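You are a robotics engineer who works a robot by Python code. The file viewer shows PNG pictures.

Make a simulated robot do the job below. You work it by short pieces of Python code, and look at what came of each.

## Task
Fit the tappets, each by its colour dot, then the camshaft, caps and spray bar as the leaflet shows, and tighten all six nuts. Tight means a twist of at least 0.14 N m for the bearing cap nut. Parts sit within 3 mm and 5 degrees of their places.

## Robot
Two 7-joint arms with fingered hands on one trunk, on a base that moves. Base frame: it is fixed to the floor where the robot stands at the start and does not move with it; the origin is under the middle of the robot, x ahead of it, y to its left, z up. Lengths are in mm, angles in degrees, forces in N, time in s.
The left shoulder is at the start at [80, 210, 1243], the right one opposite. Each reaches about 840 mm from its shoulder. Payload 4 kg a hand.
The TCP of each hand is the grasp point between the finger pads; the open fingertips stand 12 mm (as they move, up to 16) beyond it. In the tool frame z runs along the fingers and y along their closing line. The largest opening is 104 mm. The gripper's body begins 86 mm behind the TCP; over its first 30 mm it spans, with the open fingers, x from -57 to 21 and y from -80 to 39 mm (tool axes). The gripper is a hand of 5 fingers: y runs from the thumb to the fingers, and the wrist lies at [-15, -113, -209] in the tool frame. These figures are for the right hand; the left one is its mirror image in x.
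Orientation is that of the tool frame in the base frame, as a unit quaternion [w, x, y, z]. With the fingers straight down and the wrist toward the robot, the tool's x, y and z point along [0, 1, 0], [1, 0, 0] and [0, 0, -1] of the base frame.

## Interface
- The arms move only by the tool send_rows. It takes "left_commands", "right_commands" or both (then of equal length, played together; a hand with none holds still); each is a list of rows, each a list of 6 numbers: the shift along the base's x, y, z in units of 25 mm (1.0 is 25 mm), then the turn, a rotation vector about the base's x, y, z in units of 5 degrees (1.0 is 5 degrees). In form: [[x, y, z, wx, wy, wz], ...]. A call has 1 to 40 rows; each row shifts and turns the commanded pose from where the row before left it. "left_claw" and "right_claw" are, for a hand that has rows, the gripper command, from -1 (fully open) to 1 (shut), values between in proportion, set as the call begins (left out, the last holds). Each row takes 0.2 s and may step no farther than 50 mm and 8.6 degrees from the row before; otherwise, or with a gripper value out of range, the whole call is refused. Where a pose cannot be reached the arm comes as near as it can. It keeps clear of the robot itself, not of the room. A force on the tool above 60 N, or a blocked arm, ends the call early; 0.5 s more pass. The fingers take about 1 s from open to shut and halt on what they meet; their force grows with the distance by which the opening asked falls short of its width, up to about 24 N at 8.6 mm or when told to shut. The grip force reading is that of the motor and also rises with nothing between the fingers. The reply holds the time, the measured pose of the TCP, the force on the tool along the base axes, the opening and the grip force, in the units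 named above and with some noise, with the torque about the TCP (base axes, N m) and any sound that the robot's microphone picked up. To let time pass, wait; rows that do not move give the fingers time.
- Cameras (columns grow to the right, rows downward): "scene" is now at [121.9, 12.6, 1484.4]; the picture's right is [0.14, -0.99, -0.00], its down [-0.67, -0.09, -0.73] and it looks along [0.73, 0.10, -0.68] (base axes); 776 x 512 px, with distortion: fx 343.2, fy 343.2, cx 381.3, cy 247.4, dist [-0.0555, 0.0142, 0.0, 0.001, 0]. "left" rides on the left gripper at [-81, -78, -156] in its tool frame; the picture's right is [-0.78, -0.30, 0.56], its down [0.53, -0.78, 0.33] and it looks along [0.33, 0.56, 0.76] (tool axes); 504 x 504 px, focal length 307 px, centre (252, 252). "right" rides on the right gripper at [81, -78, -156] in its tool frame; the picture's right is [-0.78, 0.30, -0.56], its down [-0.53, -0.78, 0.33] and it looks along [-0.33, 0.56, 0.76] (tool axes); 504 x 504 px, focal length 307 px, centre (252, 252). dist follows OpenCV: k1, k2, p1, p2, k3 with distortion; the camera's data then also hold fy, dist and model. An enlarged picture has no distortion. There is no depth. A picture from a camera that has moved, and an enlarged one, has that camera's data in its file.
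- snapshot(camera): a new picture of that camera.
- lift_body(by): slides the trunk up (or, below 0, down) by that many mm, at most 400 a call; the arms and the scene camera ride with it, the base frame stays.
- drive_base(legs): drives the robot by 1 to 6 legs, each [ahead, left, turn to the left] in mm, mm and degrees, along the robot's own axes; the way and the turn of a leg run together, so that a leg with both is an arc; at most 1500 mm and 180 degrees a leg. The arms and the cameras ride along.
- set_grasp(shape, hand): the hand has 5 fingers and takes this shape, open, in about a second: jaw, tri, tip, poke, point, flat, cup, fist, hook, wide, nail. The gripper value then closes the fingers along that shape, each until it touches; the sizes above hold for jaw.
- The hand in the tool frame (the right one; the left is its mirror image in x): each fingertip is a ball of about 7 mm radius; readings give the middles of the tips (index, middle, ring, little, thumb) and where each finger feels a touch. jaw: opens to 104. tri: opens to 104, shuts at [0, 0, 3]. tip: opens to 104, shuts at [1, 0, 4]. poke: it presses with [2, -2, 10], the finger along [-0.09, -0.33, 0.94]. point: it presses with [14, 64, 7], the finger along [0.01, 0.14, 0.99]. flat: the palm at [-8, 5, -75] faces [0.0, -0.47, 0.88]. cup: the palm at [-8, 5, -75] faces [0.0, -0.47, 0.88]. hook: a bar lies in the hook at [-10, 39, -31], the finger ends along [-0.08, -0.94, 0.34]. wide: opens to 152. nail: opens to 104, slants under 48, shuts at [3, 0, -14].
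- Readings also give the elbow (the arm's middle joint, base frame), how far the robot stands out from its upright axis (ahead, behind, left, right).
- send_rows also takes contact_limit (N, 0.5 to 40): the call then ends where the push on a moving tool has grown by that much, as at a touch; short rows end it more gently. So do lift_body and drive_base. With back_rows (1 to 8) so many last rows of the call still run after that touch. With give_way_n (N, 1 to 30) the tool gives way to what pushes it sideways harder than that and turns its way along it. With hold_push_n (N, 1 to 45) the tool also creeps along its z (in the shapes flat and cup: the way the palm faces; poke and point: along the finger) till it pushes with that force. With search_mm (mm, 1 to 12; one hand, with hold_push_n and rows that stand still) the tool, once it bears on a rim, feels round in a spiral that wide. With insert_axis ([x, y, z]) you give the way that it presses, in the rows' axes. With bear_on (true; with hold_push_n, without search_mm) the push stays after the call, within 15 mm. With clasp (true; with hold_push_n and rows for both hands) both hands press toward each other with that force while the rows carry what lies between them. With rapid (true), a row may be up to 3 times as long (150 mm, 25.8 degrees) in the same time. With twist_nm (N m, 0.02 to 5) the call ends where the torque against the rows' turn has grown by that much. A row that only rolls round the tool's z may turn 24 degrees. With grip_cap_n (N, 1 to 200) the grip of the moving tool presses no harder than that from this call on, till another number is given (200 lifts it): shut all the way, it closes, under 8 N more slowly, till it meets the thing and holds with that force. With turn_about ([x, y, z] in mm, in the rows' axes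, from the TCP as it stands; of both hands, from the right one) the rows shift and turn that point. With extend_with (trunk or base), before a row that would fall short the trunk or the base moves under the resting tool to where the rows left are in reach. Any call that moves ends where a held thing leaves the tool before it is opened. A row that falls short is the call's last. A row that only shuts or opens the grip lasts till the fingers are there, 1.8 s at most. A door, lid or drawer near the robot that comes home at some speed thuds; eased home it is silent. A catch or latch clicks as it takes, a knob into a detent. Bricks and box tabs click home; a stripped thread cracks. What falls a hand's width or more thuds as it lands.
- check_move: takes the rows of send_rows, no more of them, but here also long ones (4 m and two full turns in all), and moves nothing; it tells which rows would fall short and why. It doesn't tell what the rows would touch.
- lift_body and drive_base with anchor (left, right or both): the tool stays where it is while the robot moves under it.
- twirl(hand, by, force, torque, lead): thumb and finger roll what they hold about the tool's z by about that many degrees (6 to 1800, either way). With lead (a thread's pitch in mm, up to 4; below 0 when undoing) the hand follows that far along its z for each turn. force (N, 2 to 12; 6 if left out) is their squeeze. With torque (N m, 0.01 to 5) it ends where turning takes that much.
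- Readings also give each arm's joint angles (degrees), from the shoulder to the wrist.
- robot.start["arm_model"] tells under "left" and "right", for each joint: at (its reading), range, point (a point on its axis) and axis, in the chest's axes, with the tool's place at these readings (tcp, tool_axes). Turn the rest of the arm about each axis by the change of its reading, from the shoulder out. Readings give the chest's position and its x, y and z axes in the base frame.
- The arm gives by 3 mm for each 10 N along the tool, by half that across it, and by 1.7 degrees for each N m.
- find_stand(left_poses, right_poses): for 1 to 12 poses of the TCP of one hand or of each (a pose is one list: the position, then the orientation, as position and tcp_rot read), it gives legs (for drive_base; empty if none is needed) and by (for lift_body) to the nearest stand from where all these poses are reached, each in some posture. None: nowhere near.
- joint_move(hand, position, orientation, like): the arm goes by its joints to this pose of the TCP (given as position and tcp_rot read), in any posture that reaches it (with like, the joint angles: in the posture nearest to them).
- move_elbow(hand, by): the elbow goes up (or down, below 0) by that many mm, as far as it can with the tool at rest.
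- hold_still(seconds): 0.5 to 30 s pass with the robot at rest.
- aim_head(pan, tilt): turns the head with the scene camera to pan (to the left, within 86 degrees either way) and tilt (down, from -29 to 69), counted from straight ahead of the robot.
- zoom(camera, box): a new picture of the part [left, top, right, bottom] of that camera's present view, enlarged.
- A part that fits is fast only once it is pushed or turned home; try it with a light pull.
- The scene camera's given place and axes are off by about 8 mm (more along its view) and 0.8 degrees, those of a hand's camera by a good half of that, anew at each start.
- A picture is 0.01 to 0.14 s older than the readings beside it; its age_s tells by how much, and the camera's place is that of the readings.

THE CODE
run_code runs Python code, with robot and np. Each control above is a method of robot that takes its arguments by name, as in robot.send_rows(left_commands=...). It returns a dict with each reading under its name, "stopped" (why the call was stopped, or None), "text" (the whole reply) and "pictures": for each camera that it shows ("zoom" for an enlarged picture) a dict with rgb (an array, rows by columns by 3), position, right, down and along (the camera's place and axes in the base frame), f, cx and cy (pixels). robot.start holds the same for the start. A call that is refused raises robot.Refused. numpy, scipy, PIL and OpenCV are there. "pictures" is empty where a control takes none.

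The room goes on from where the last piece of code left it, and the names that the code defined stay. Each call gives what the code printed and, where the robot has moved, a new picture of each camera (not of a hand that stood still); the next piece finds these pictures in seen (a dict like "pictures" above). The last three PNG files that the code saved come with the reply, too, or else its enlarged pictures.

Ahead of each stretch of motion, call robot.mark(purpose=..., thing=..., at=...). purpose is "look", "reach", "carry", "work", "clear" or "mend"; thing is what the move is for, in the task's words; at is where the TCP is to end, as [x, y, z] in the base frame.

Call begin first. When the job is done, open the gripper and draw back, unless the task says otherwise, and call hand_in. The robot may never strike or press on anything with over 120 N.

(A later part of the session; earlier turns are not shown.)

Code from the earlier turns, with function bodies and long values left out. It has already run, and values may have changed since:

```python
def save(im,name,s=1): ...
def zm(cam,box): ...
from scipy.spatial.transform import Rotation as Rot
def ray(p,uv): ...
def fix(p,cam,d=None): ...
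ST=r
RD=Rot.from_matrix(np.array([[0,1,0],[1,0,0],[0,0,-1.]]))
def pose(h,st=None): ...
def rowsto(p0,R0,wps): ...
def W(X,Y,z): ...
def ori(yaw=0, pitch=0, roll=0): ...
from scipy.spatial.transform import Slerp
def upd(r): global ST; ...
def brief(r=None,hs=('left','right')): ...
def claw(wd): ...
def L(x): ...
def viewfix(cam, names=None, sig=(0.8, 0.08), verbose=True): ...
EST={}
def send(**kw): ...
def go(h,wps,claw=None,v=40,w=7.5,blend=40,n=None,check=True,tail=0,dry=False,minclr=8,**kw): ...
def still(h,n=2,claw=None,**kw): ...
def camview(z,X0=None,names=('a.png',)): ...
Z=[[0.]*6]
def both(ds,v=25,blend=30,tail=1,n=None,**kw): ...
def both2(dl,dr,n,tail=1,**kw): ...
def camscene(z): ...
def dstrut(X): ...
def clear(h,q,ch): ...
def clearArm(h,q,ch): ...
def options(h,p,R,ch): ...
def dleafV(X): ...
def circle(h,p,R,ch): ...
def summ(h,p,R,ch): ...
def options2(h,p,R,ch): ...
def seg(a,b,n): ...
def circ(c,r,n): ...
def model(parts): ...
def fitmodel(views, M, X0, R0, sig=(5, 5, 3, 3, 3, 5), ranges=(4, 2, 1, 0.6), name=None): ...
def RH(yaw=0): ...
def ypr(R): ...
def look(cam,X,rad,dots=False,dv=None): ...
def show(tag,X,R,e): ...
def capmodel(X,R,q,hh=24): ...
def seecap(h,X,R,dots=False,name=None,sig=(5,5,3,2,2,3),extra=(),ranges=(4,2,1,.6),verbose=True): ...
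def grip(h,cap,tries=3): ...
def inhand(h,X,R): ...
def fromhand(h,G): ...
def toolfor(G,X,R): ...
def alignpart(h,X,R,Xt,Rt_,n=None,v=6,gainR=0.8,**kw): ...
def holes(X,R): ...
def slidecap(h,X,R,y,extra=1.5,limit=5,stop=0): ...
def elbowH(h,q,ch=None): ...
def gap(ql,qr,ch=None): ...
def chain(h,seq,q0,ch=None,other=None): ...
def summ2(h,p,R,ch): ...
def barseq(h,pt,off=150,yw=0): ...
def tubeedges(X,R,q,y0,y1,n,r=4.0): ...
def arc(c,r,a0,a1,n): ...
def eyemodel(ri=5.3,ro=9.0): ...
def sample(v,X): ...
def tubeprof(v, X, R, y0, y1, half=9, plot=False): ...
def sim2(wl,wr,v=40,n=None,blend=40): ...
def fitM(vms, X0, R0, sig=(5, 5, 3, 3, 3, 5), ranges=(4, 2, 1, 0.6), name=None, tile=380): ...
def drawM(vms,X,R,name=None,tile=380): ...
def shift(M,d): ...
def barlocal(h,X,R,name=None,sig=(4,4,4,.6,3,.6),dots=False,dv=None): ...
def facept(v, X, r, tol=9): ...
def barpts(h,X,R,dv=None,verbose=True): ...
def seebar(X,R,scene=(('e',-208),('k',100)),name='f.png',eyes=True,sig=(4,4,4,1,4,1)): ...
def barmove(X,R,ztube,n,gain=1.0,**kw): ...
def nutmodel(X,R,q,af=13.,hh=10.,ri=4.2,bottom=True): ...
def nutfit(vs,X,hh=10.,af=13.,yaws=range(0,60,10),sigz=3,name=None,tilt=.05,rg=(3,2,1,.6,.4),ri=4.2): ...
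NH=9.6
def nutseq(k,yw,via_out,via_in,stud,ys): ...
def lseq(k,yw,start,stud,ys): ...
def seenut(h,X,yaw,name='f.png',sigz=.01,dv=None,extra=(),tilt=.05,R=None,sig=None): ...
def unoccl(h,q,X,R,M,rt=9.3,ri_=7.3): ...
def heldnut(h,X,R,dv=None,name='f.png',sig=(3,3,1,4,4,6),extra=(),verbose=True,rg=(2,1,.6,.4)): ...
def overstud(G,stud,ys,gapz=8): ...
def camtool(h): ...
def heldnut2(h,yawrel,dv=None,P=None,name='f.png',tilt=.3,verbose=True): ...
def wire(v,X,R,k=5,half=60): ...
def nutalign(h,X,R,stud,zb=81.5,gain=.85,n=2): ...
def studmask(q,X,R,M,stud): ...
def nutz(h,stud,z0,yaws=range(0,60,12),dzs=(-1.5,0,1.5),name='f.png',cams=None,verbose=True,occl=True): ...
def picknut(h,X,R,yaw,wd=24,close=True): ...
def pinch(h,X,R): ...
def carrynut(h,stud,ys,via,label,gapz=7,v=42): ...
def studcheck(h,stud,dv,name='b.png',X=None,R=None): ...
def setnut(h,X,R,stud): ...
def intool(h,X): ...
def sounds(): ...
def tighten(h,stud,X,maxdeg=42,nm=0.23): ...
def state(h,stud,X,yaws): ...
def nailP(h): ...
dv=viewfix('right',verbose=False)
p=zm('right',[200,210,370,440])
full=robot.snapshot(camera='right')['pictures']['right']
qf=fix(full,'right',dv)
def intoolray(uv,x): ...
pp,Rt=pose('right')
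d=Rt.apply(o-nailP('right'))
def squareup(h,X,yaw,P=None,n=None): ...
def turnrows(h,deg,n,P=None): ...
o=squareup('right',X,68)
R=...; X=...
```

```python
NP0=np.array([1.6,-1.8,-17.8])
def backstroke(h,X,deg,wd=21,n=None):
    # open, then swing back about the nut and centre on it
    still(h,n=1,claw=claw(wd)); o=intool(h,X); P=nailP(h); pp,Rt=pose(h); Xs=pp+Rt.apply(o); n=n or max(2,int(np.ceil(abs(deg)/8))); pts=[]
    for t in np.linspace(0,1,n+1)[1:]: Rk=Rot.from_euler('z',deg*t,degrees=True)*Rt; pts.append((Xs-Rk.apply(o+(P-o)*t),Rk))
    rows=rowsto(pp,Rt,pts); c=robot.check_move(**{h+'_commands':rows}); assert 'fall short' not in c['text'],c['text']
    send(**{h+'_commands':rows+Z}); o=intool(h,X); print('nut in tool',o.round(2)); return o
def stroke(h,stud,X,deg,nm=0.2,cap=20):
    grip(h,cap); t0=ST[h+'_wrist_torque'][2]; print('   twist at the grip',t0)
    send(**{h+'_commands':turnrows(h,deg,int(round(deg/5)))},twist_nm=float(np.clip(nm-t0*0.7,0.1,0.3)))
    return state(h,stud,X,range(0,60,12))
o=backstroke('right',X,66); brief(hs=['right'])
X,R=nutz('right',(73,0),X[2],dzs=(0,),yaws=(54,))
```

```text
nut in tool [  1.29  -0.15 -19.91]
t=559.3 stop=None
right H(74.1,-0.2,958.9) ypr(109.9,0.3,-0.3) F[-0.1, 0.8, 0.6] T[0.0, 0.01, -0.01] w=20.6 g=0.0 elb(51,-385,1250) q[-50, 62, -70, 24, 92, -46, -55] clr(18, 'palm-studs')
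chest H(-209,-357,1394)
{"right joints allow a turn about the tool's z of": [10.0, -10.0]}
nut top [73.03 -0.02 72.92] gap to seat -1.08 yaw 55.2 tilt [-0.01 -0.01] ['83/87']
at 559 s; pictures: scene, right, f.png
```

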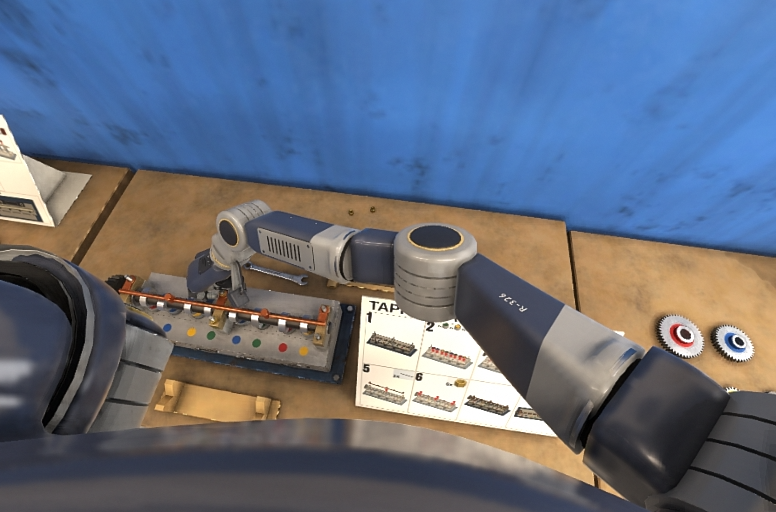

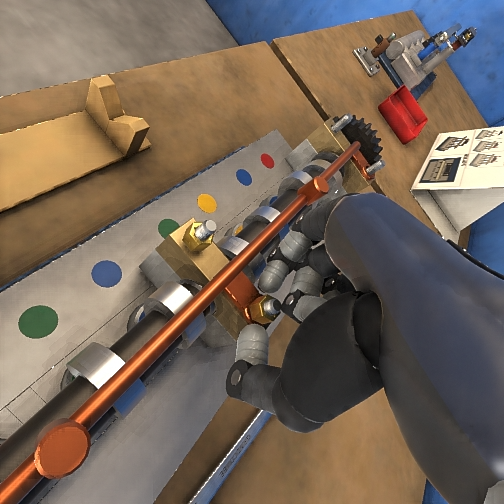

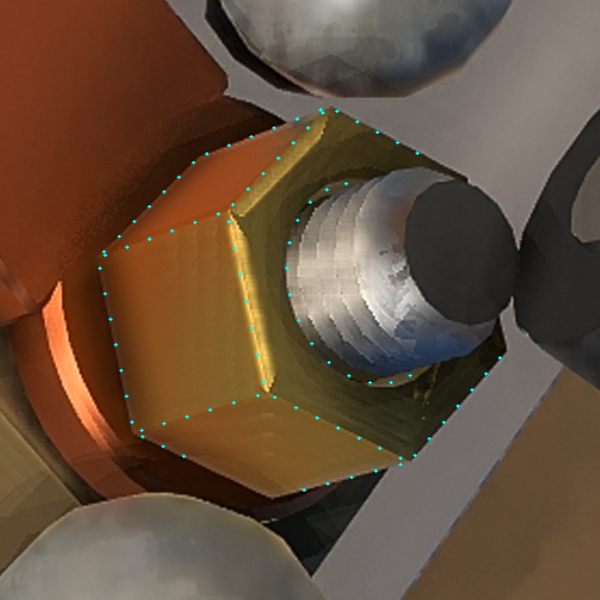

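```python
NP0=np.array([1.6,-1.6,-16.7])
def trim(h,X,gain=.9):
    o=intool(h,X); d=pose(h)[1].apply(o-nailP(h))*gain
    if np.linalg.norm(d)>0.9:
        send(**{h+'_commands':[[*L(d/25),0,0,0]]+Z}); o=intool(h,X)
    print('nut in tool',o.round(2)); return o
o=trim('right',X)
X,R=stroke('right',(73,0),X,60)
```

```text
nut in tool [  2.53  -2.24 -16.37]
grip 20.0 8.2 [[0.1, 5.0, -8.1], None, None, None, [2.1, -7.8, -13.3]]
   twist at the grip 0.06
t=565.0 stop=None
right H(70.2,2.0,963.0) ypr(50.5,0.4,0.0) F[-4.7, 7.4, 0.7] T[-0.05, -0.03, 0.09] w=5.9 g=19.6 elb(59,-381,1266) q[-50, 64, -91, 44, 37, -48, 64] clr(24, 'palm-studs')
chest H(-211,-356,1397)
{'right_touch': [[0.0, 3.7, -6.9], None, None, None, [-0.1, -7.3, -9.0]], "right joints allow a turn about the tool's z of": [40.0, -30.0]}
   index [  4.1   8.9 -12.7] thumb [  5.  -12.3 -14.9] []
nut top [73.    0.05 73.08] gap to seat -0.91 yaw 40.9 tilt [-0.   -0.01] ['29/29']
   nut in tool [ -4.35  -1.05 -16.04]
at 565 s; pictures: scene, right, f.png
```

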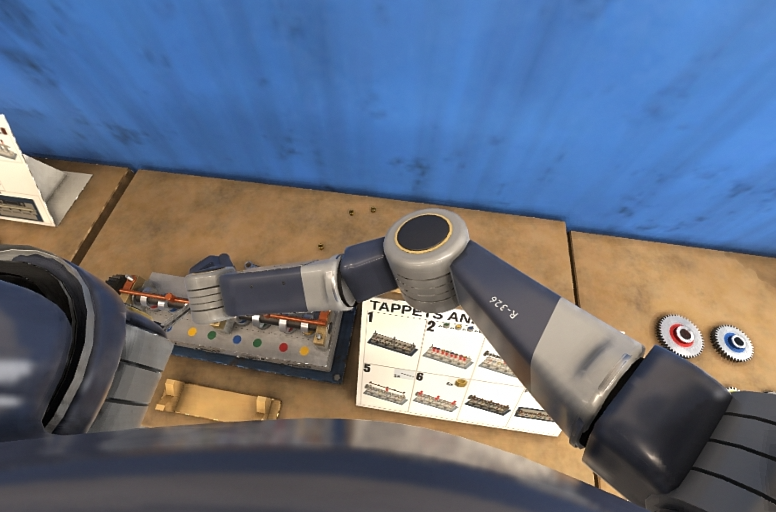

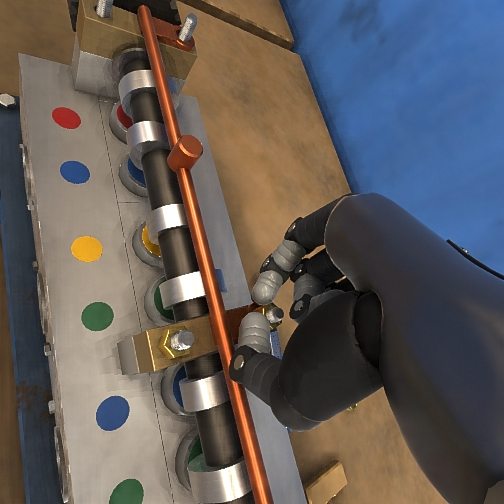

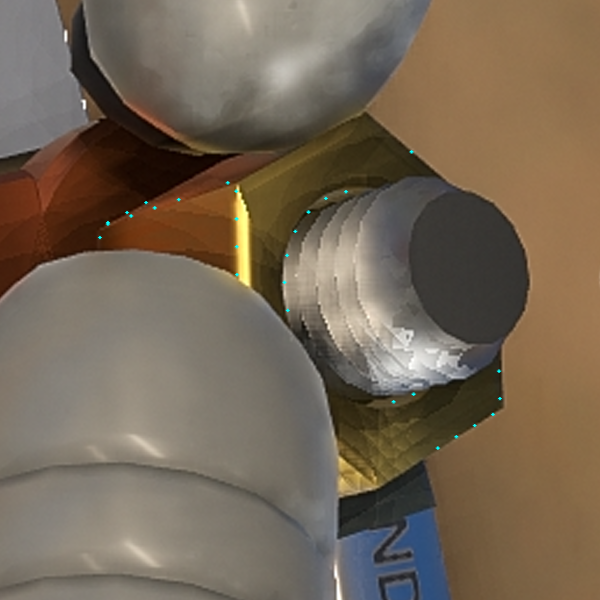

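```python
robot.mark(purpose='mend',thing='second nut, grip it again',at=L(pose('right')[0]))
NP0=np.array([1.6,-1.6,-17.2])
still('right',n=1,claw=claw(21))
send(right_commands=turnrows('right',-47,6)+Z); EST.clear(); brief(hs=['right'])
X,R=nutz('right',(73,0),978,dzs=(0,),yaws=(41,)); o=trim('right',X)
```

```text
t=568.5 stop=None
right H(72.7,1.7,962.4) ypr(97.2,-0.1,0.0) F[-0.1, -0.2, 0.0] T[0.02, 0.0, -0.05] w=21.3 g=0.1 elb(68,-397,1254) q[-46, 62, -80, 33, 84, -38, -28] clr(21, 'palm-studs')
chest H(-210,-357,1398)
{"right joints allow a turn about the tool's z of": [0.0, -20.0]}
nut top [73.    0.03 73.05] gap to seat -0.94 yaw 42.3 tilt [-0.01 -0.01] ['77/81']
nut in tool [  1.68  -1.83 -16.78]
at 569 s; pictures: scene, right, f.png
```

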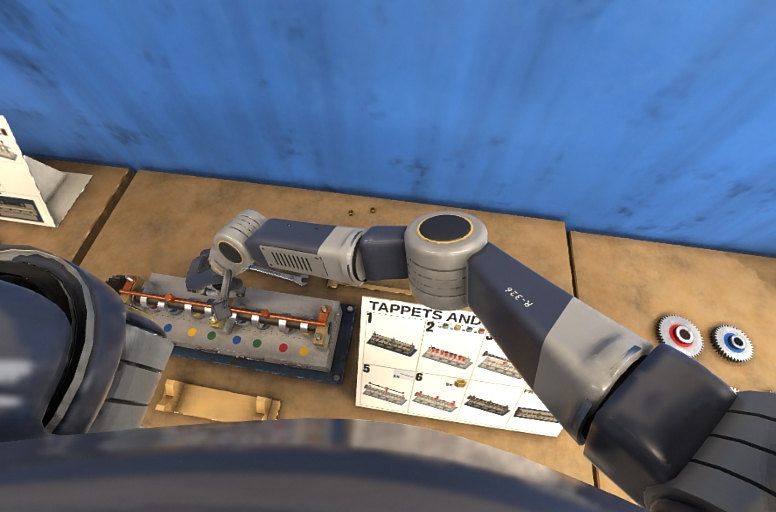

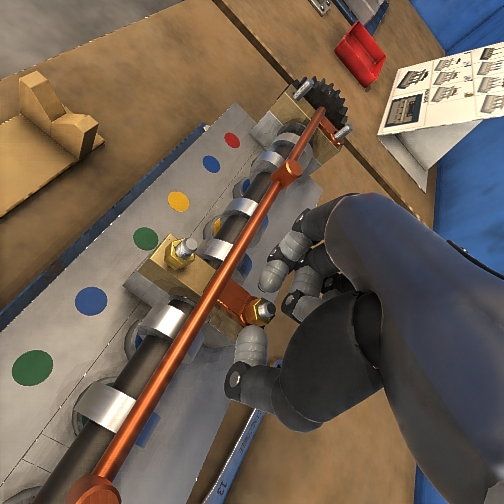

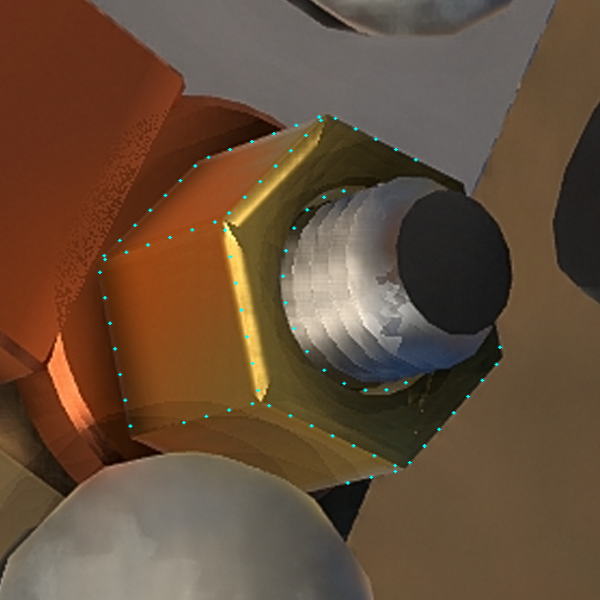

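```python
def quick(h,stud,X,yw):
    dv=viewfix(h,verbose=False); v=look(h,X-[0,0,4],17,dv=dv); R=RH(yw); Xn=X.copy()
    for rr in ((1.2,.8,.5),(.6,.4)):
        M=studmask(v[1],Xn,R,nutmodel(Xn,R,v[1],13,NH),stud); vms=[(*v,unoccl(h,v[1],Xn,R,M))]
        Xn,R,e=fitM(vms,Xn,R,sig=(.12,.12,.3,.1,.1,10),ranges=rr)
    quick.vms=(vms,Xn,R)
    return ypr(R)[0],pose(h)[1].inv().apply(X-v[1]['position'])+camtool(h),e
def handyaw(h): return ypr(pose(h)[1]*RD.inv())[0]
def stepturn(h,stud,X,yw,total,step=6,nm=0.2,cap=24):
    if ST[h+'_gripper_force']<10: grip(h,cap)
    done=0; ims=[]; P=nailP(h)
    while True:
        yw,o,e=quick(h,stud,X,yw); Rt=pose(h)[1]; F=Rt.inv().apply(ST[h+'_force']); T=ST[h+'_wrist_torque'][2]; f=np.array(ST[h+'_fingertips']); tc=ST.get(h+'_touch') or [None]*5
        lag=(yw-handyaw(h)+30)%60-30; ims.append(drawM(*quick.vms,tile=320))
        print('hand %.1f nut %.1f lag %.1f T %.2f g %.1f w %.1f'%(handyaw(h),yw,lag,T,ST[h+'_gripper_force'],ST[h+'_grip_width']),'Ftool',F.round(1),'nut',o.round(1),'tips',f[0],f[4],'touch',tc[0],tc[4],e,sounds())
        if T>=nm or done>=total or lag>22 or abs(o[0]-P[0])>3.5 or ST['stopped']: break
        rows=turnrows(h,step,1); d=Rt.apply((o-P)*[1,1,1])*0.6
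        rows[0][:3]=L(np.array(rows[0][:3])+d/25); send(**{h+'_commands':rows}); done+=step; yw-=step*0.5
    while len(ims)%5: ims.append(ims[0]*0)
    save(np.concatenate([np.concatenate(ims[i:i+5],1) for i in range(0,len(ims),5)],0),'f.png'); return yw
robot.mark(purpose='work',thing='second nut, tighten',at=L(pose('right')[0]))
yw=stepturn('right',(73,0),W(73,0,978.05),102.3,48)
```

```text
grip 24.3 8.9 [[-0.5, 4.5, -7.8], None, None, None, [1.9, -8.5, -12.3]]
hand 97.2 nut 102.0 lag 4.8 T 0.06 g 24.3 w 8.9 Ftool [-0.5  0.9 -1.1] nut [  1.8  -2.2 -16.8] tips [  2.1  10.2 -13.5] [  2.4 -14.  -16.3] touch [-0.5, 4.5, -7.8] [1.9, -8.5, -12.3] ['45/46'] []
hand 91.5 nut 101.0 lag 9.6 T 0.10 g 24.0 w 6.9 Ftool [ 1.2  1.3 -3.1] nut [  1.1  -2.  -16. ] tips [  2.8  11.  -12.5] [  2.  -13.3 -15. ] touch [-0.2, 6.2, -7.0] [2.9, -7.8, -12.0] ['42/43'] []
hand 85.4 nut 100.8 lag 15.4 T 0.19 g 24.1 w 7.0 Ftool [ 3.3  1.2 -4.4] nut [  0.1  -1.3 -16.5] tips [  3.3  10.8 -12.9] [ -0.1 -12.8 -15.2] touch [-1.4, 6.4, -7.9] [2.9, -8.4, -12.7] ['37/39'] []
hand 79.6 nut 97.5 lag 17.9 T 0.13 g 24.0 w 7.1 Ftool [ 3.8 -1.6 -7. ] nut [  0.5  -1.2 -16.2] tips [  3.3  10.8 -12.9] [ -0.1 -12.8 -15.2] touch [-0.4, 5.9, -7.5] [0.7, -8.8, -11.1] ['38/41'] []
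hand 73.5 nut 93.6 lag 20.1 T 0.22 g 24.0 w 7.1 Ftool [ 5.3 -3.4 -6.2] nut [  0.2  -1.8 -16. ] tips [  3.8  11.5 -13. ] [ -1.7 -13.1 -14.8] touch [-1.3, 6.0, -7.0] [0.9, -9.6, -11.4] ['44/49'] []
at 573 s; pictures: scene, right, f.png
```

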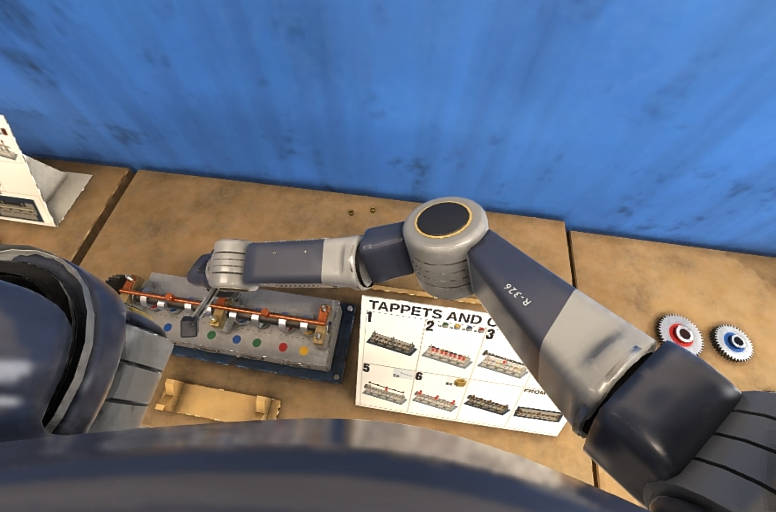

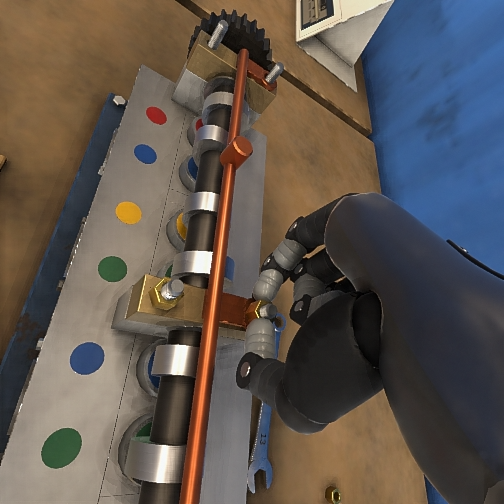

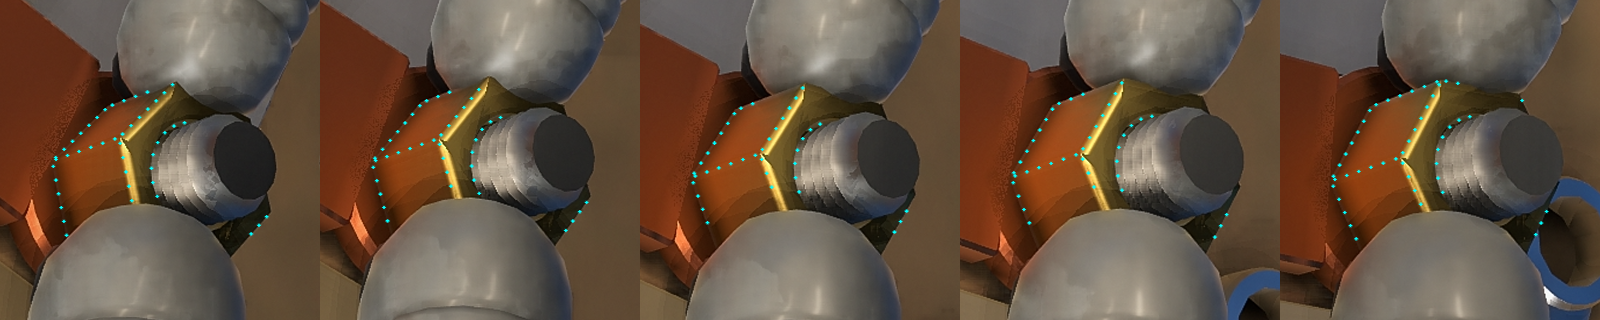

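```python
def stepturn(h,stud,X,yw,total,step=6,nm=0.2,cap=24,maxlag=27):
    if ST[h+'_gripper_force']<10: grip(h,cap)
    done=0; ims=[]; P=nailP(h); Ts=[]
    while True:
        yw,o,e=quick(h,stud,X,yw); Rt=pose(h)[1]; F=Rt.inv().apply(ST[h+'_force']); T=ST[h+'_wrist_torque'][2]; f=np.array(ST[h+'_fingertips']); tc=ST.get(h+'_touch') or [None]*5
        lag=(yw-handyaw(h)+20)%60-20; ims.append(drawM(*quick.vms,tile=320)); Ts.append(T)
        print('hand %.1f nut %.1f lag %.1f T %.2f g %.1f w %.1f'%(handyaw(h),yw,lag,T,ST[h+'_gripper_force'],ST[h+'_grip_width']),'Ftool',F.round(1),'nut',o.round(1),'tips',f[0],f[4],'touch',tc[0],tc[4],e,sounds())
        if (len(Ts)>1 and np.mean(Ts[-2:])>=nm) or done>=total or lag>maxlag or abs(o[0]-P[0])>3.5 or ST['stopped']: break
        rows=turnrows(h,step,1); d=(o-P)*[.6,0,0]; d[1]=np.clip(F[1]*0.1,-.6,.6); d[2]=np.clip((F[2]+1)*0.2,-1,.3); d=Rt.apply(d)
        rows[0][:3]=L(np.array(rows[0][:3])+d/25); send(**{h+'_commands':rows}); done+=step; yw-=step*0.5
    while len(ims)%5: ims.append(ims[0]*0)
    save(np.concatenate([np.concatenate(ims[i:i+5],1) for i in range(0,len(ims),5)],0),'f.png'); return yw
yw=stepturn('right',(73,0),W(73,0,978.05),yw,30,step=5,nm=0.24)
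```

```text
hand 73.5 nut 93.1 lag 19.6 T 0.22 g 24.0 w 7.1 Ftool [ 5.3 -3.4 -6.2] nut [  0.2  -1.8 -16. ] tips [  3.8  11.5 -13. ] [ -1.7 -13.1 -14.8] touch [-1.3, 6.0, -7.0] [0.9, -9.6, -11.4] ['44/49'] []
hand 68.8 nut 87.0 lag 18.2 T 0.21 g 24.1 w 7.1 Ftool [ 7.  -0.8 -3.2] nut [  0.8  -1.6 -16.1] tips [  3.8  11.5 -13. ] [  0.4 -12.6 -14.7] touch [-0.7, 5.9, -6.8] [1.6, -9.9, -11.4] ['43/46'] []
hand 64.0 nut 81.3 lag 17.3 T 0.22 g 24.0 w 7.0 Ftool [7.6 2.  0.2] nut [  0.6  -1.9 -16. ] tips [  3.8  11.5 -13. ] [  1.  -12.4 -15.4] touch [-0.7, 5.5, -7.1] [1.9, -9.3, -12.1] ['42/43'] []
hand 59.0 nut 79.5 lag 20.5 T 0.24 g 24.0 w 7.0 Ftool [ 8.1  0.9 -1.1] nut [  0.9  -1.8 -15.7] tips [  3.8  11.5 -13. ] [  1.4 -14.3 -14. ] touch [-0.5, 5.7, -6.8] [1.3, -9.6, -11.7] ['48/50'] []
hand 54.1 nut 79.8 lag 25.8 T 0.23 g 24.2 w 7.7 Ftool [9.  1.9 1.3] nut [ -0.1  -1.1 -16.2] tips [  3.   10.6 -11.6] [  1.4 -14.3 -14. ] touch [-0.7, 6.3, -7.3] [0.2, -8.7, -10.0] ['49/49'] []
hand 48.9 nut 80.6 lag 31.7 T 0.18 g 24.0 w 7.3 Ftool [12.3  1.7  0.9] nut [ -0.8  -2.2 -15.6] tips [  4.   10.9 -12.7] [  2.1 -13.9 -14.3] touch [-1.2, 5.8, -6.9] [-1.1, -9.7, -8.9] ['41/42'] []
at 575 s; pictures: scene, right, f.png
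```

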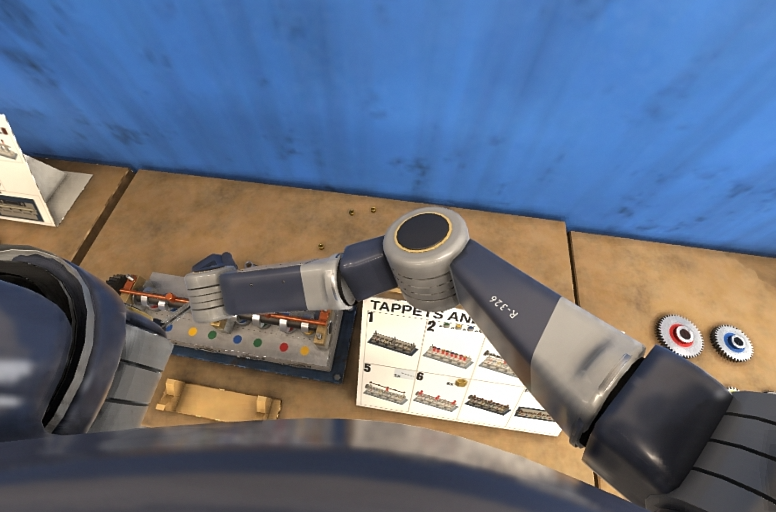

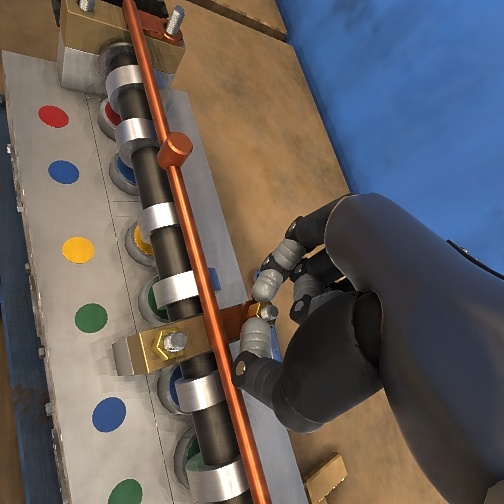

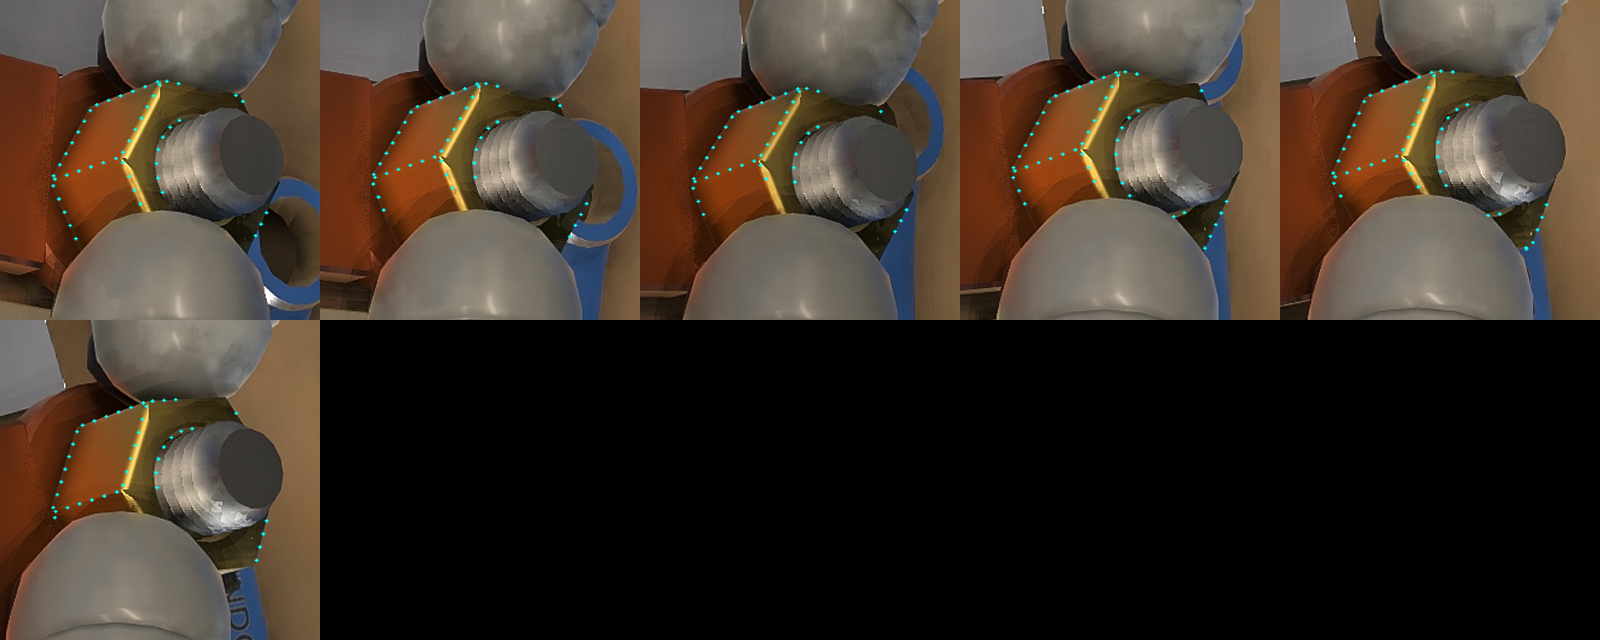

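```python
print(ST.get('right_touch'))
robot.mark(purpose='clear',thing='second nut',at=L(pose('right')[0]+[0,0,25]))
still('right',n=1,claw=claw(21)); EST.clear()
XR,RR=nutz('right',(73,0),978,dzs=(0,),yaws=(20,),name='a.png'); TQ={(73,0):0.22}
XF=W(19,0,974.5); pp,Rt=pose('right'); o=intool('right',XR); off=pp+Rt.apply(o)-XR; print(off)
Rg=ori(85); tg=XF+off-Rg.apply(nailP('right'))
robot.mark(purpose='reach',thing='first nut, to tighten it fully',at=L(tg))
wps=[(pp+[0,0,22],Rt),(tg+[0,0,28],Rg),(tg+[0,0,8],Rg)]
go('right',wps,dry=True,v=16,blend=8); go('right',wps,v=16,blend=8,tail=1); brief(hs=['right'])
XF,RF=nutz('right',(19,0),974.5,dzs=(0,),yaws=(28,)); print(intool('right',XF))
for y_ in (120,128,135):
    print(y_,robot.check_move(right_commands=[[0,0,-8/25,0,0,0]]+turnrows('right',85-y_,8))['text'][:200].split('\n')[0])
```

```text
[[-1.2, 5.8, -6.9], None, None, None, [-1.1, -9.7, -8.9]]
nut top [73.01 -0.05 73.14] gap to seat -0.86 yaw 21.1 tilt [-0.01  0.  ] ['74/80']
[-0.71 -1.5   1.31]
9 every row is in reach (array([-44.,  64., -94.,  49.,  60., -35.,  19.]), np.float64(0.1), (27, 'palm-studs', 8))
t=579.9 stop=None
right H(27.3,-1.4,964.9) ypr(83.8,-0.2,-0.6) F[-0.6, -1.1, -0.6] T[0.0, -0.04, 0.0] w=22.2 g=0.0 elb(77,-400,1263) q[-44, 64, -93, 50, 58, -36, 21] clr(24, 'palm-studs')
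chest H(-211,-358,1395)
{"right joints allow a turn about the tool's z of": [80.0, 0.0]}
nut top [19.01 -0.   69.18] gap to seat -0.81 yaw 28.1 tilt [-0.01 -0.01] ['89/91']
[  8.7    1.1  -10.44]
120 every row is in reach
128 every row is in reach
135 every row is in reach
at 580 s; pictures: scene, right, a.png, f.png
```

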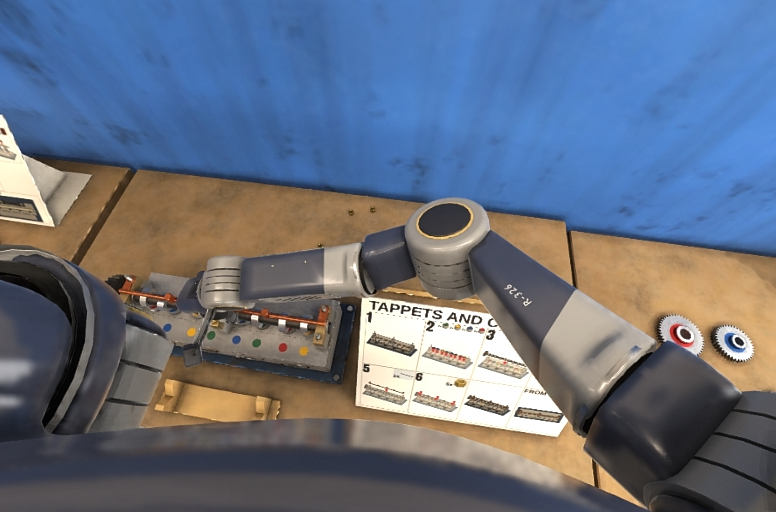

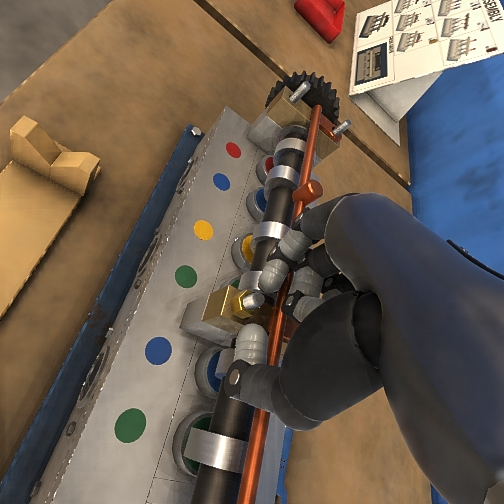

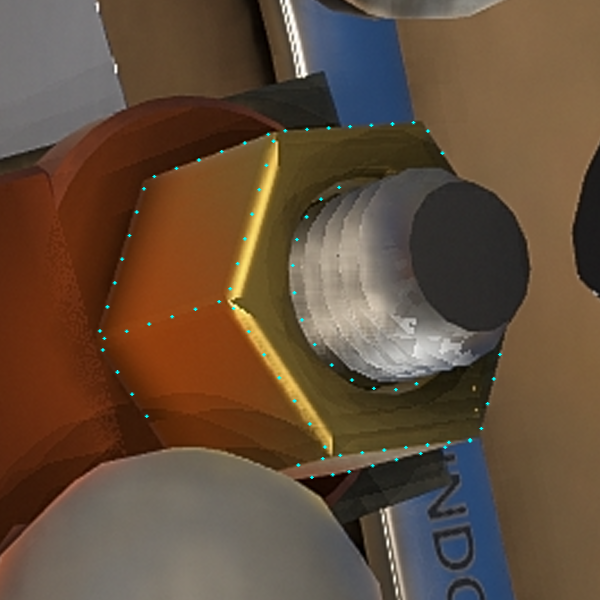

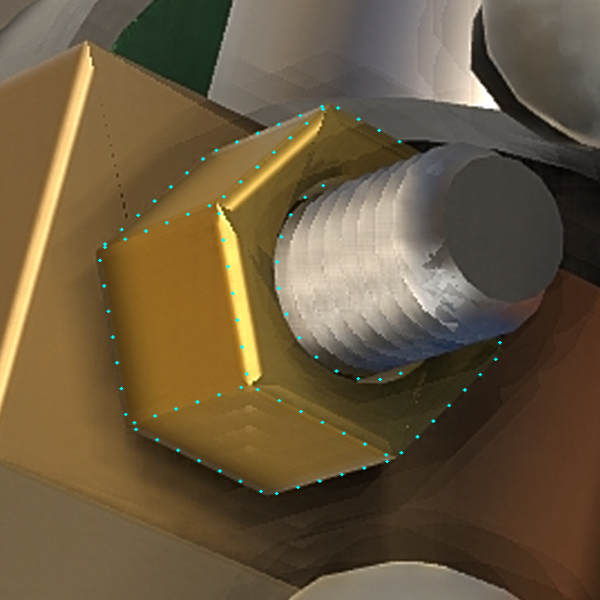

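```python
NP0=np.array([1.6,-1.6,-16.8])
o=intool('right',XF); d=pose('right')[1].apply(o-nailP('right')); dh=d*[1,1,0]; dz=d*[0,0,1]
send(right_commands=[[*L(a/25),0,0,0] for a in (dh*.5,dh*.5+dz*.3,dz*.45,dz*.25)]+Z,contact_limit=3); brief(hs=['right'])
o=trim('right',XF)
robot.mark(purpose='work',thing='first nut, tighten',at=L(pose('right')[0]))
if np.abs(o-nailP('right')).max()<1.5: yw=stepturn('right',(19,0),XF,88,24,step=6,nm=0.22)
```

```text
t=581.1 stop=None
right H(21.5,-0.6,959.2) ypr(83.8,-0.2,-0.6) F[-0.4, -1.2, 0.3] T[-0.01, 0.0, 0.02] w=22.2 g=0.0 elb(72,-396,1262) q[-45, 64, -94, 48, 58, -35, 22] clr(17, 'palm-studs')
chest H(-211,-357,1394)
{"right joints allow a turn about the tool's z of": [80.0, 0.0]}
nut in tool [  2.28  -1.46 -17.27]
grip 24.5 7.6 [[-0.2, 4.8, -8.5], None, None, None, [0.8, -8.3, -12.0]]
hand 84.0 nut 86.5 lag 2.5 T 0.05 g 24.5 w 7.6 Ftool [-0.4  1.8 -1.6] nut [  2.6  -2.1 -16.5] tips [  4.1  10.3 -13.1] [  2.8 -13.7 -13.9] touch [-0.2, 4.8, -8.5] [0.8, -8.3, -12.0] ['43/46'] []
hand 78.4 nut 83.2 lag 4.8 T 0.07 g 23.6 w 7.5 Ftool [-0.4  0.1 -1.7] nut [  2.2  -2.  -16.7] tips [  2.8   9.9 -13.6] [  1.8 -13.8 -15.1] touch [-0.3, 5.3, -7.6] [3.3, -8.1, -12.2] ['43/45'] []
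hand 72.2 nut 77.7 lag 5.5 T 0.07 g 23.6 w 7.1 Ftool [-1.4  0.6 -1.2] nut [  2.6  -2.3 -16.2] tips [  2.8   9.9 -13.6] [  1.8 -13.8 -15.1] touch [0.4, 5.2, -7.5] [2.2, -7.9, -12.8] ['40/41'] []
hand 66.3 nut 75.5 lag 9.3 T 0.11 g 23.4 w 7.1 Ftool [-3.3 -1.7 -2.2] nut [  2.4  -1.7 -16.4] tips [  3.1  11.2 -12.7] [  1.4 -12.8 -15.4] touch [-0.6, 4.7, -7.2] [3.8, -8.0, -11.8] ['43/43'] []
hand 60.4 nut 72.8 lag 12.4 T 0.10 g 23.9 w 7.0 Ftool [-3.9  1.  -0.3] nut [  2.   -1.8 -16.1] tips [  3.1  11.2 -12.7] [  1.4 -12.8 -15.4] touch [-1.4, 5.9, -8.2] [2.9, -8.0, -12.5] ['45/46'] []
at 585 s; pictures: scene, right, f.png
```

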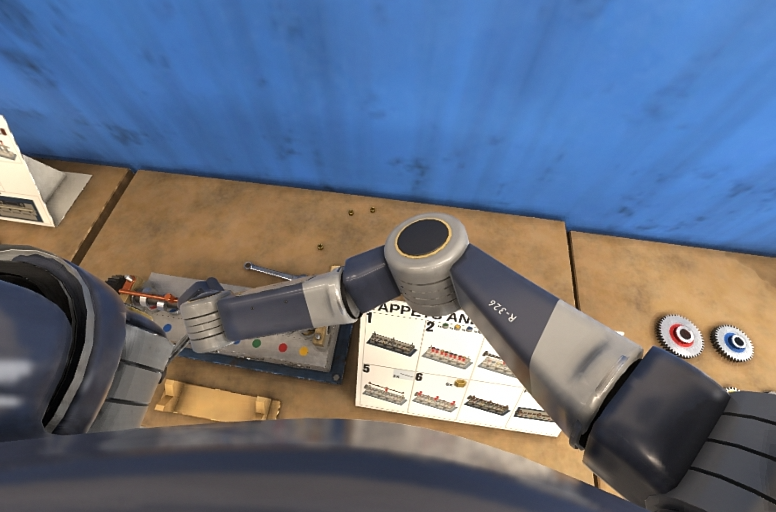

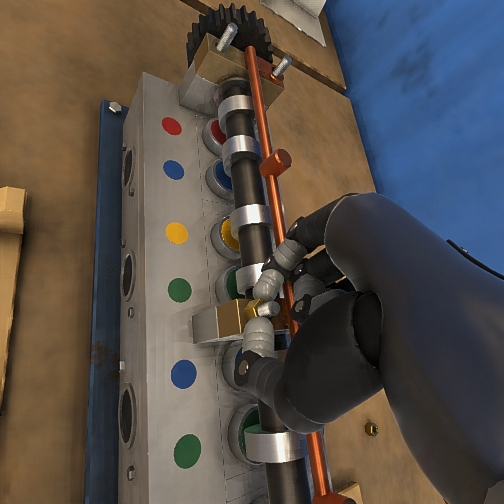

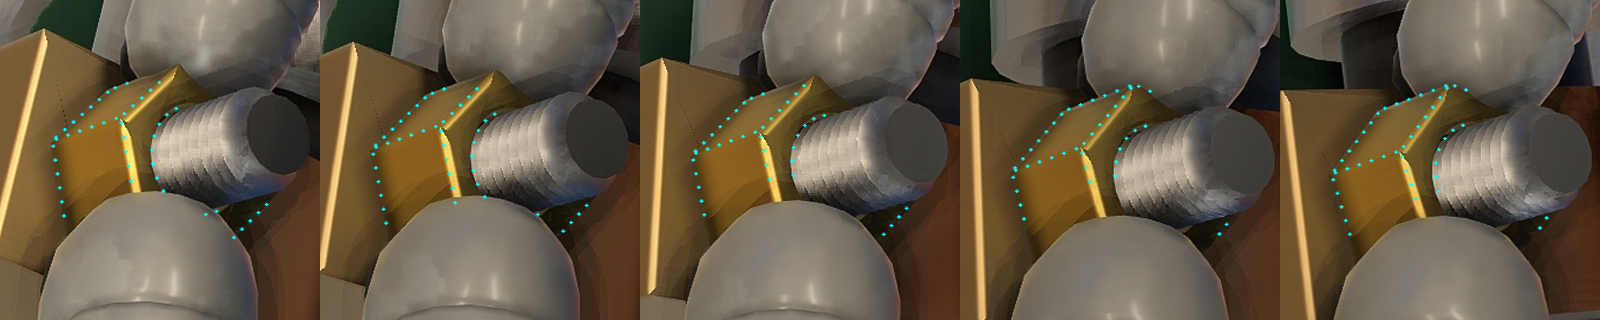

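```python
def regrip(h,X,deg,wd=20):
    still(h,n=1,claw=claw(wd)); n=max(2,int(np.ceil(abs(deg)/8))); rows=turnrows(h,-deg,n)
    c=robot.check_move(**{h+'_commands':rows}); assert 'fall short' not in c['text'],c['text']
    send(**{h+'_commands':rows+Z}); EST.clear(); brief(hs=[h]); return trim(h,X)
o=regrip('right',XF,67)
if np.abs(o-nailP('right')).max()<1.5: yw=stepturn('right',(19,0),XF,yw+60,66,step=6,nm=0.22,maxlag=24)
```

```text
t=589.5 stop=None
right H(16.9,3.1,960.1) ypr(126.9,-0.2,-0.4) F[-1.2, -0.4, 8.5] T[-0.25, -0.26, -0.05] w=20.3 g=0.0 elb(33,-360,1257) q[-56, 64, -71, 18, 100, -53, -71] clr(20, 'palm-studs')
chest H(-210,-359,1397)
{"right joints allow a turn about the tool's z of": [20.0, 0.0]}
nut in tool [  2.3   -2.83 -14.53]
at 590 s; pictures: scene, right, 2442_zoom.png, 2443_zoom.png, 2445_zoom.png
```

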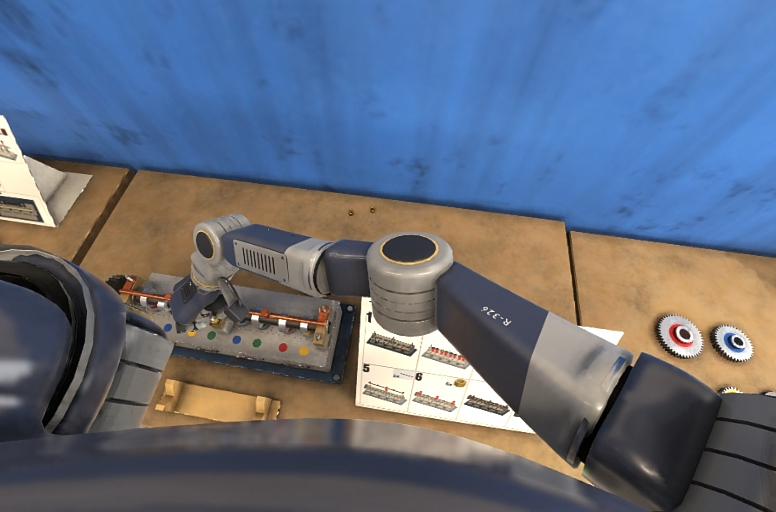

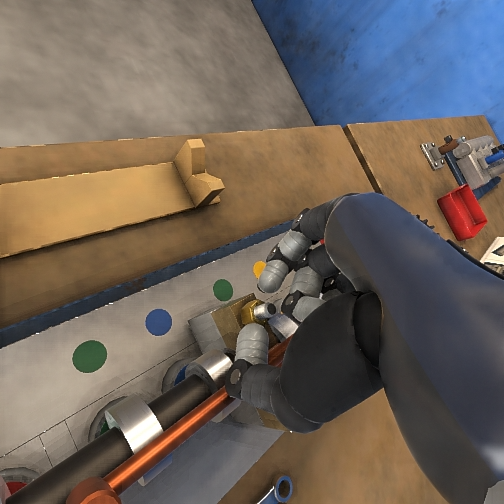

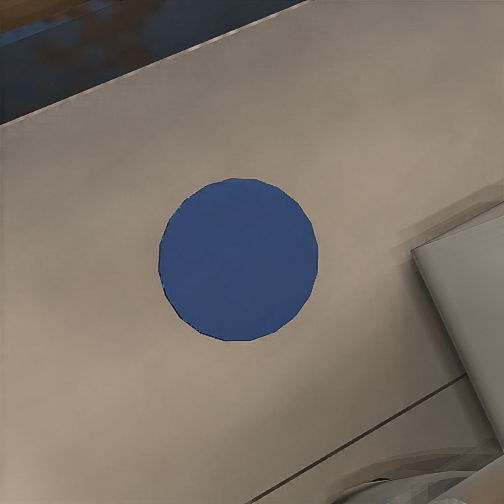

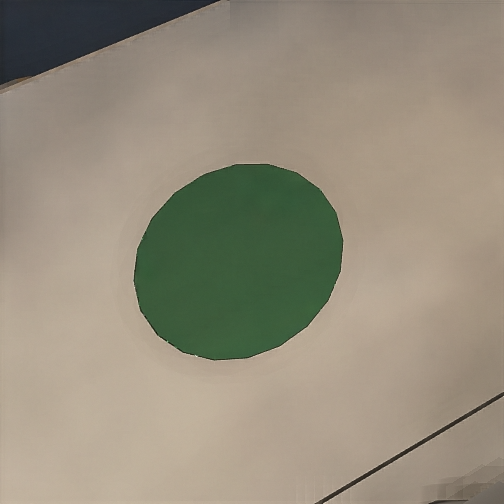

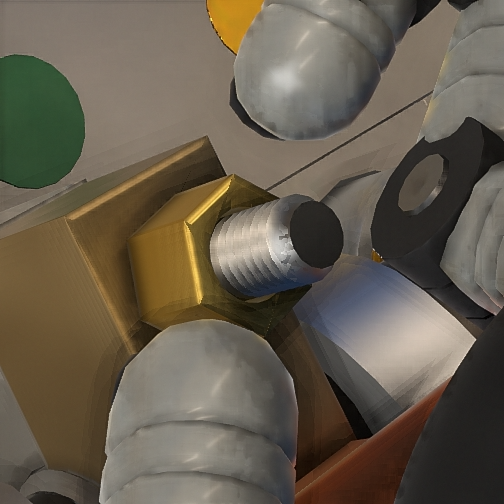

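```python
rows=turnrows('right',12,2); rows[0][2]+=2.3/25
send(right_commands=rows+Z); brief(hs=['right']); o=trim('right',XF); print(ST['right_force'],ST['right_wrist_torque'])
if np.abs(o-nailP('right')).max()<1.5 and ST['right_force'][2]<2.5: yw=stepturn('right',(19,0),XF,133,54,step=6,nm=0.22,maxlag=25)
```

```text
t=590.9 stop=None
right H(18.5,0.4,959.0) ypr(114.9,0.1,-0.2) F[0.3, 0.0, -0.1] T[0.0, -0.02, 0.01] w=20.4 g=0.0 elb(55,-384,1255) q[-49, 62, -80, 32, 95, -43, -49] clr(19, 'palm-studs')
chest H(-209,-358,1396)
{"right joints allow a turn about the tool's z of": [10.0, -20.0]}
nut in tool [  2.17  -0.87 -15.57]
[0.5, 0.4, 2.3] [-0.11, -0.08, -0.07]
grip 23.8 9.3 [[1.0, 7.0, -6.9], None, None, None, None]
hand 115.0 nut 130.5 lag 15.5 T 0.11 g 23.8 w 9.3 Ftool [-0.1  2.7 -0.6] nut [  2.6  -1.1 -16.4] tips [  3.   12.3 -12.5] [  2.1 -14.3 -15.3] touch [1.0, 7.0, -6.9] None ['52/56'] []
hand 109.2 nut 130.0 lag 20.8 T 0.15 g 24.3 w 8.4 Ftool [-0.8  1.9 -1.3] nut [  2.1  -1.1 -16.1] tips [  4.3  12.2 -12.6] [  1.2 -12.3 -15.7] touch [1.3, 6.5, -7.1] [2.9, -7.8, -11.6] ['43/47'] []
hand 103.2 nut 129.9 lag 26.7 T 0.06 g 23.8 w 8.3 Ftool [-0.5  0.3 -2.8] nut [  2.5  -1.  -15.7] tips [  4.1  12.3 -13.3] [  0.1 -13.6 -16.3] touch [0.9, 7.3, -6.3] [1.6, -7.5, -9.3] ['48/51'] []
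at 594 s; pictures: scene, right, f.png
```

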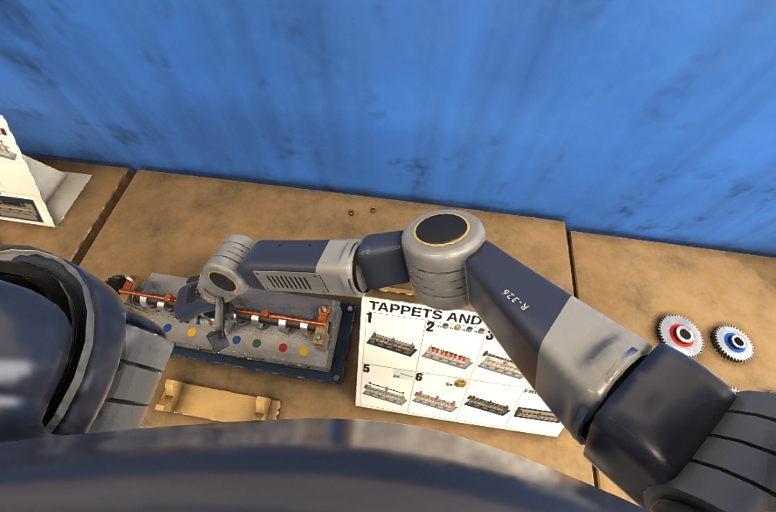

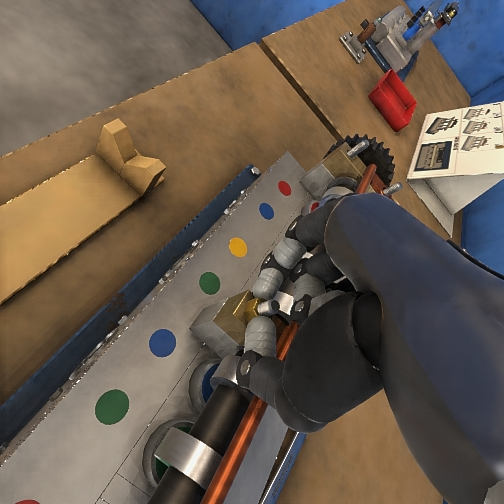

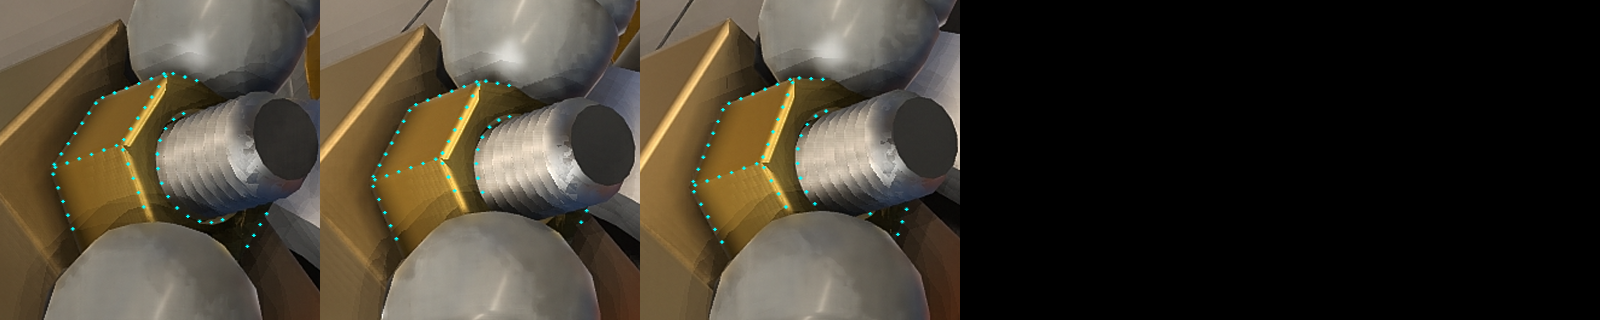

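```python
def orient(h,X,yaw,pitch=0,wd=19.5,P=None):
    P=nailP(h) if P is None else P
    still(h,n=1,claw=claw(wd)); pp,Rt=pose(h); c=pp+Rt.apply(P); Rg=ori(yaw,pitch)
    n=max(2,int(np.ceil(np.degrees((Rg*Rt.inv()).magnitude())/8))); sl=Slerp([0,1],Rot.concatenate([Rt,Rg]))
    pts=[(c+[0,0,orient.up*min(1,2*t)]-sl(t).apply(P),sl(t)) for t in np.linspace(0,1,n+1)[1:]]
    rows=rowsto(pp,Rt,pts); ck=robot.check_move(**{h+'_commands':rows}); assert 'fall short' not in ck['text'],ck['text']
    send(**{h+'_commands':rows+Z}); EST.clear(); brief(hs=[h]); o=intool(h,X); print('nut in tool',o.round(2)); return o
orient.up=1.0
robot.mark(purpose='mend',thing='first nut, grip it again square',at=L(pose('right')[0]))
o=orient('right',XF,127,-6)
XF,RF=nutz('right',(19,0),974.3,dzs=(0,),yaws=(10,))
```

```text
t=596.9 stop=None
right H(20.2,-2.6,960.0) ypr(126.8,-6.0,-0.5) F[-0.4, 0.9, 2.3] T[-0.01, 0.0, -0.03] w=19.6 g=0.2 elb(25,-347,1268) q[-59, 66, -74, 15, 98, -55, -67] clr(18, 'palm-studs')
chest H(-210,-358,1396)
{'right_touch': [[5.2, 14.2, -6.7], None, None, None, None], "right joints allow a turn about the tool's z of": [30.0, 0.0]}
nut in tool [  0.95  -0.48 -15.88]
nut top [18.94  0.03 69.22] gap to seat -0.78 yaw 10.8 tilt [-0.  0.] ['82/86']
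at 597 s; pictures: scene, right, f.png
```

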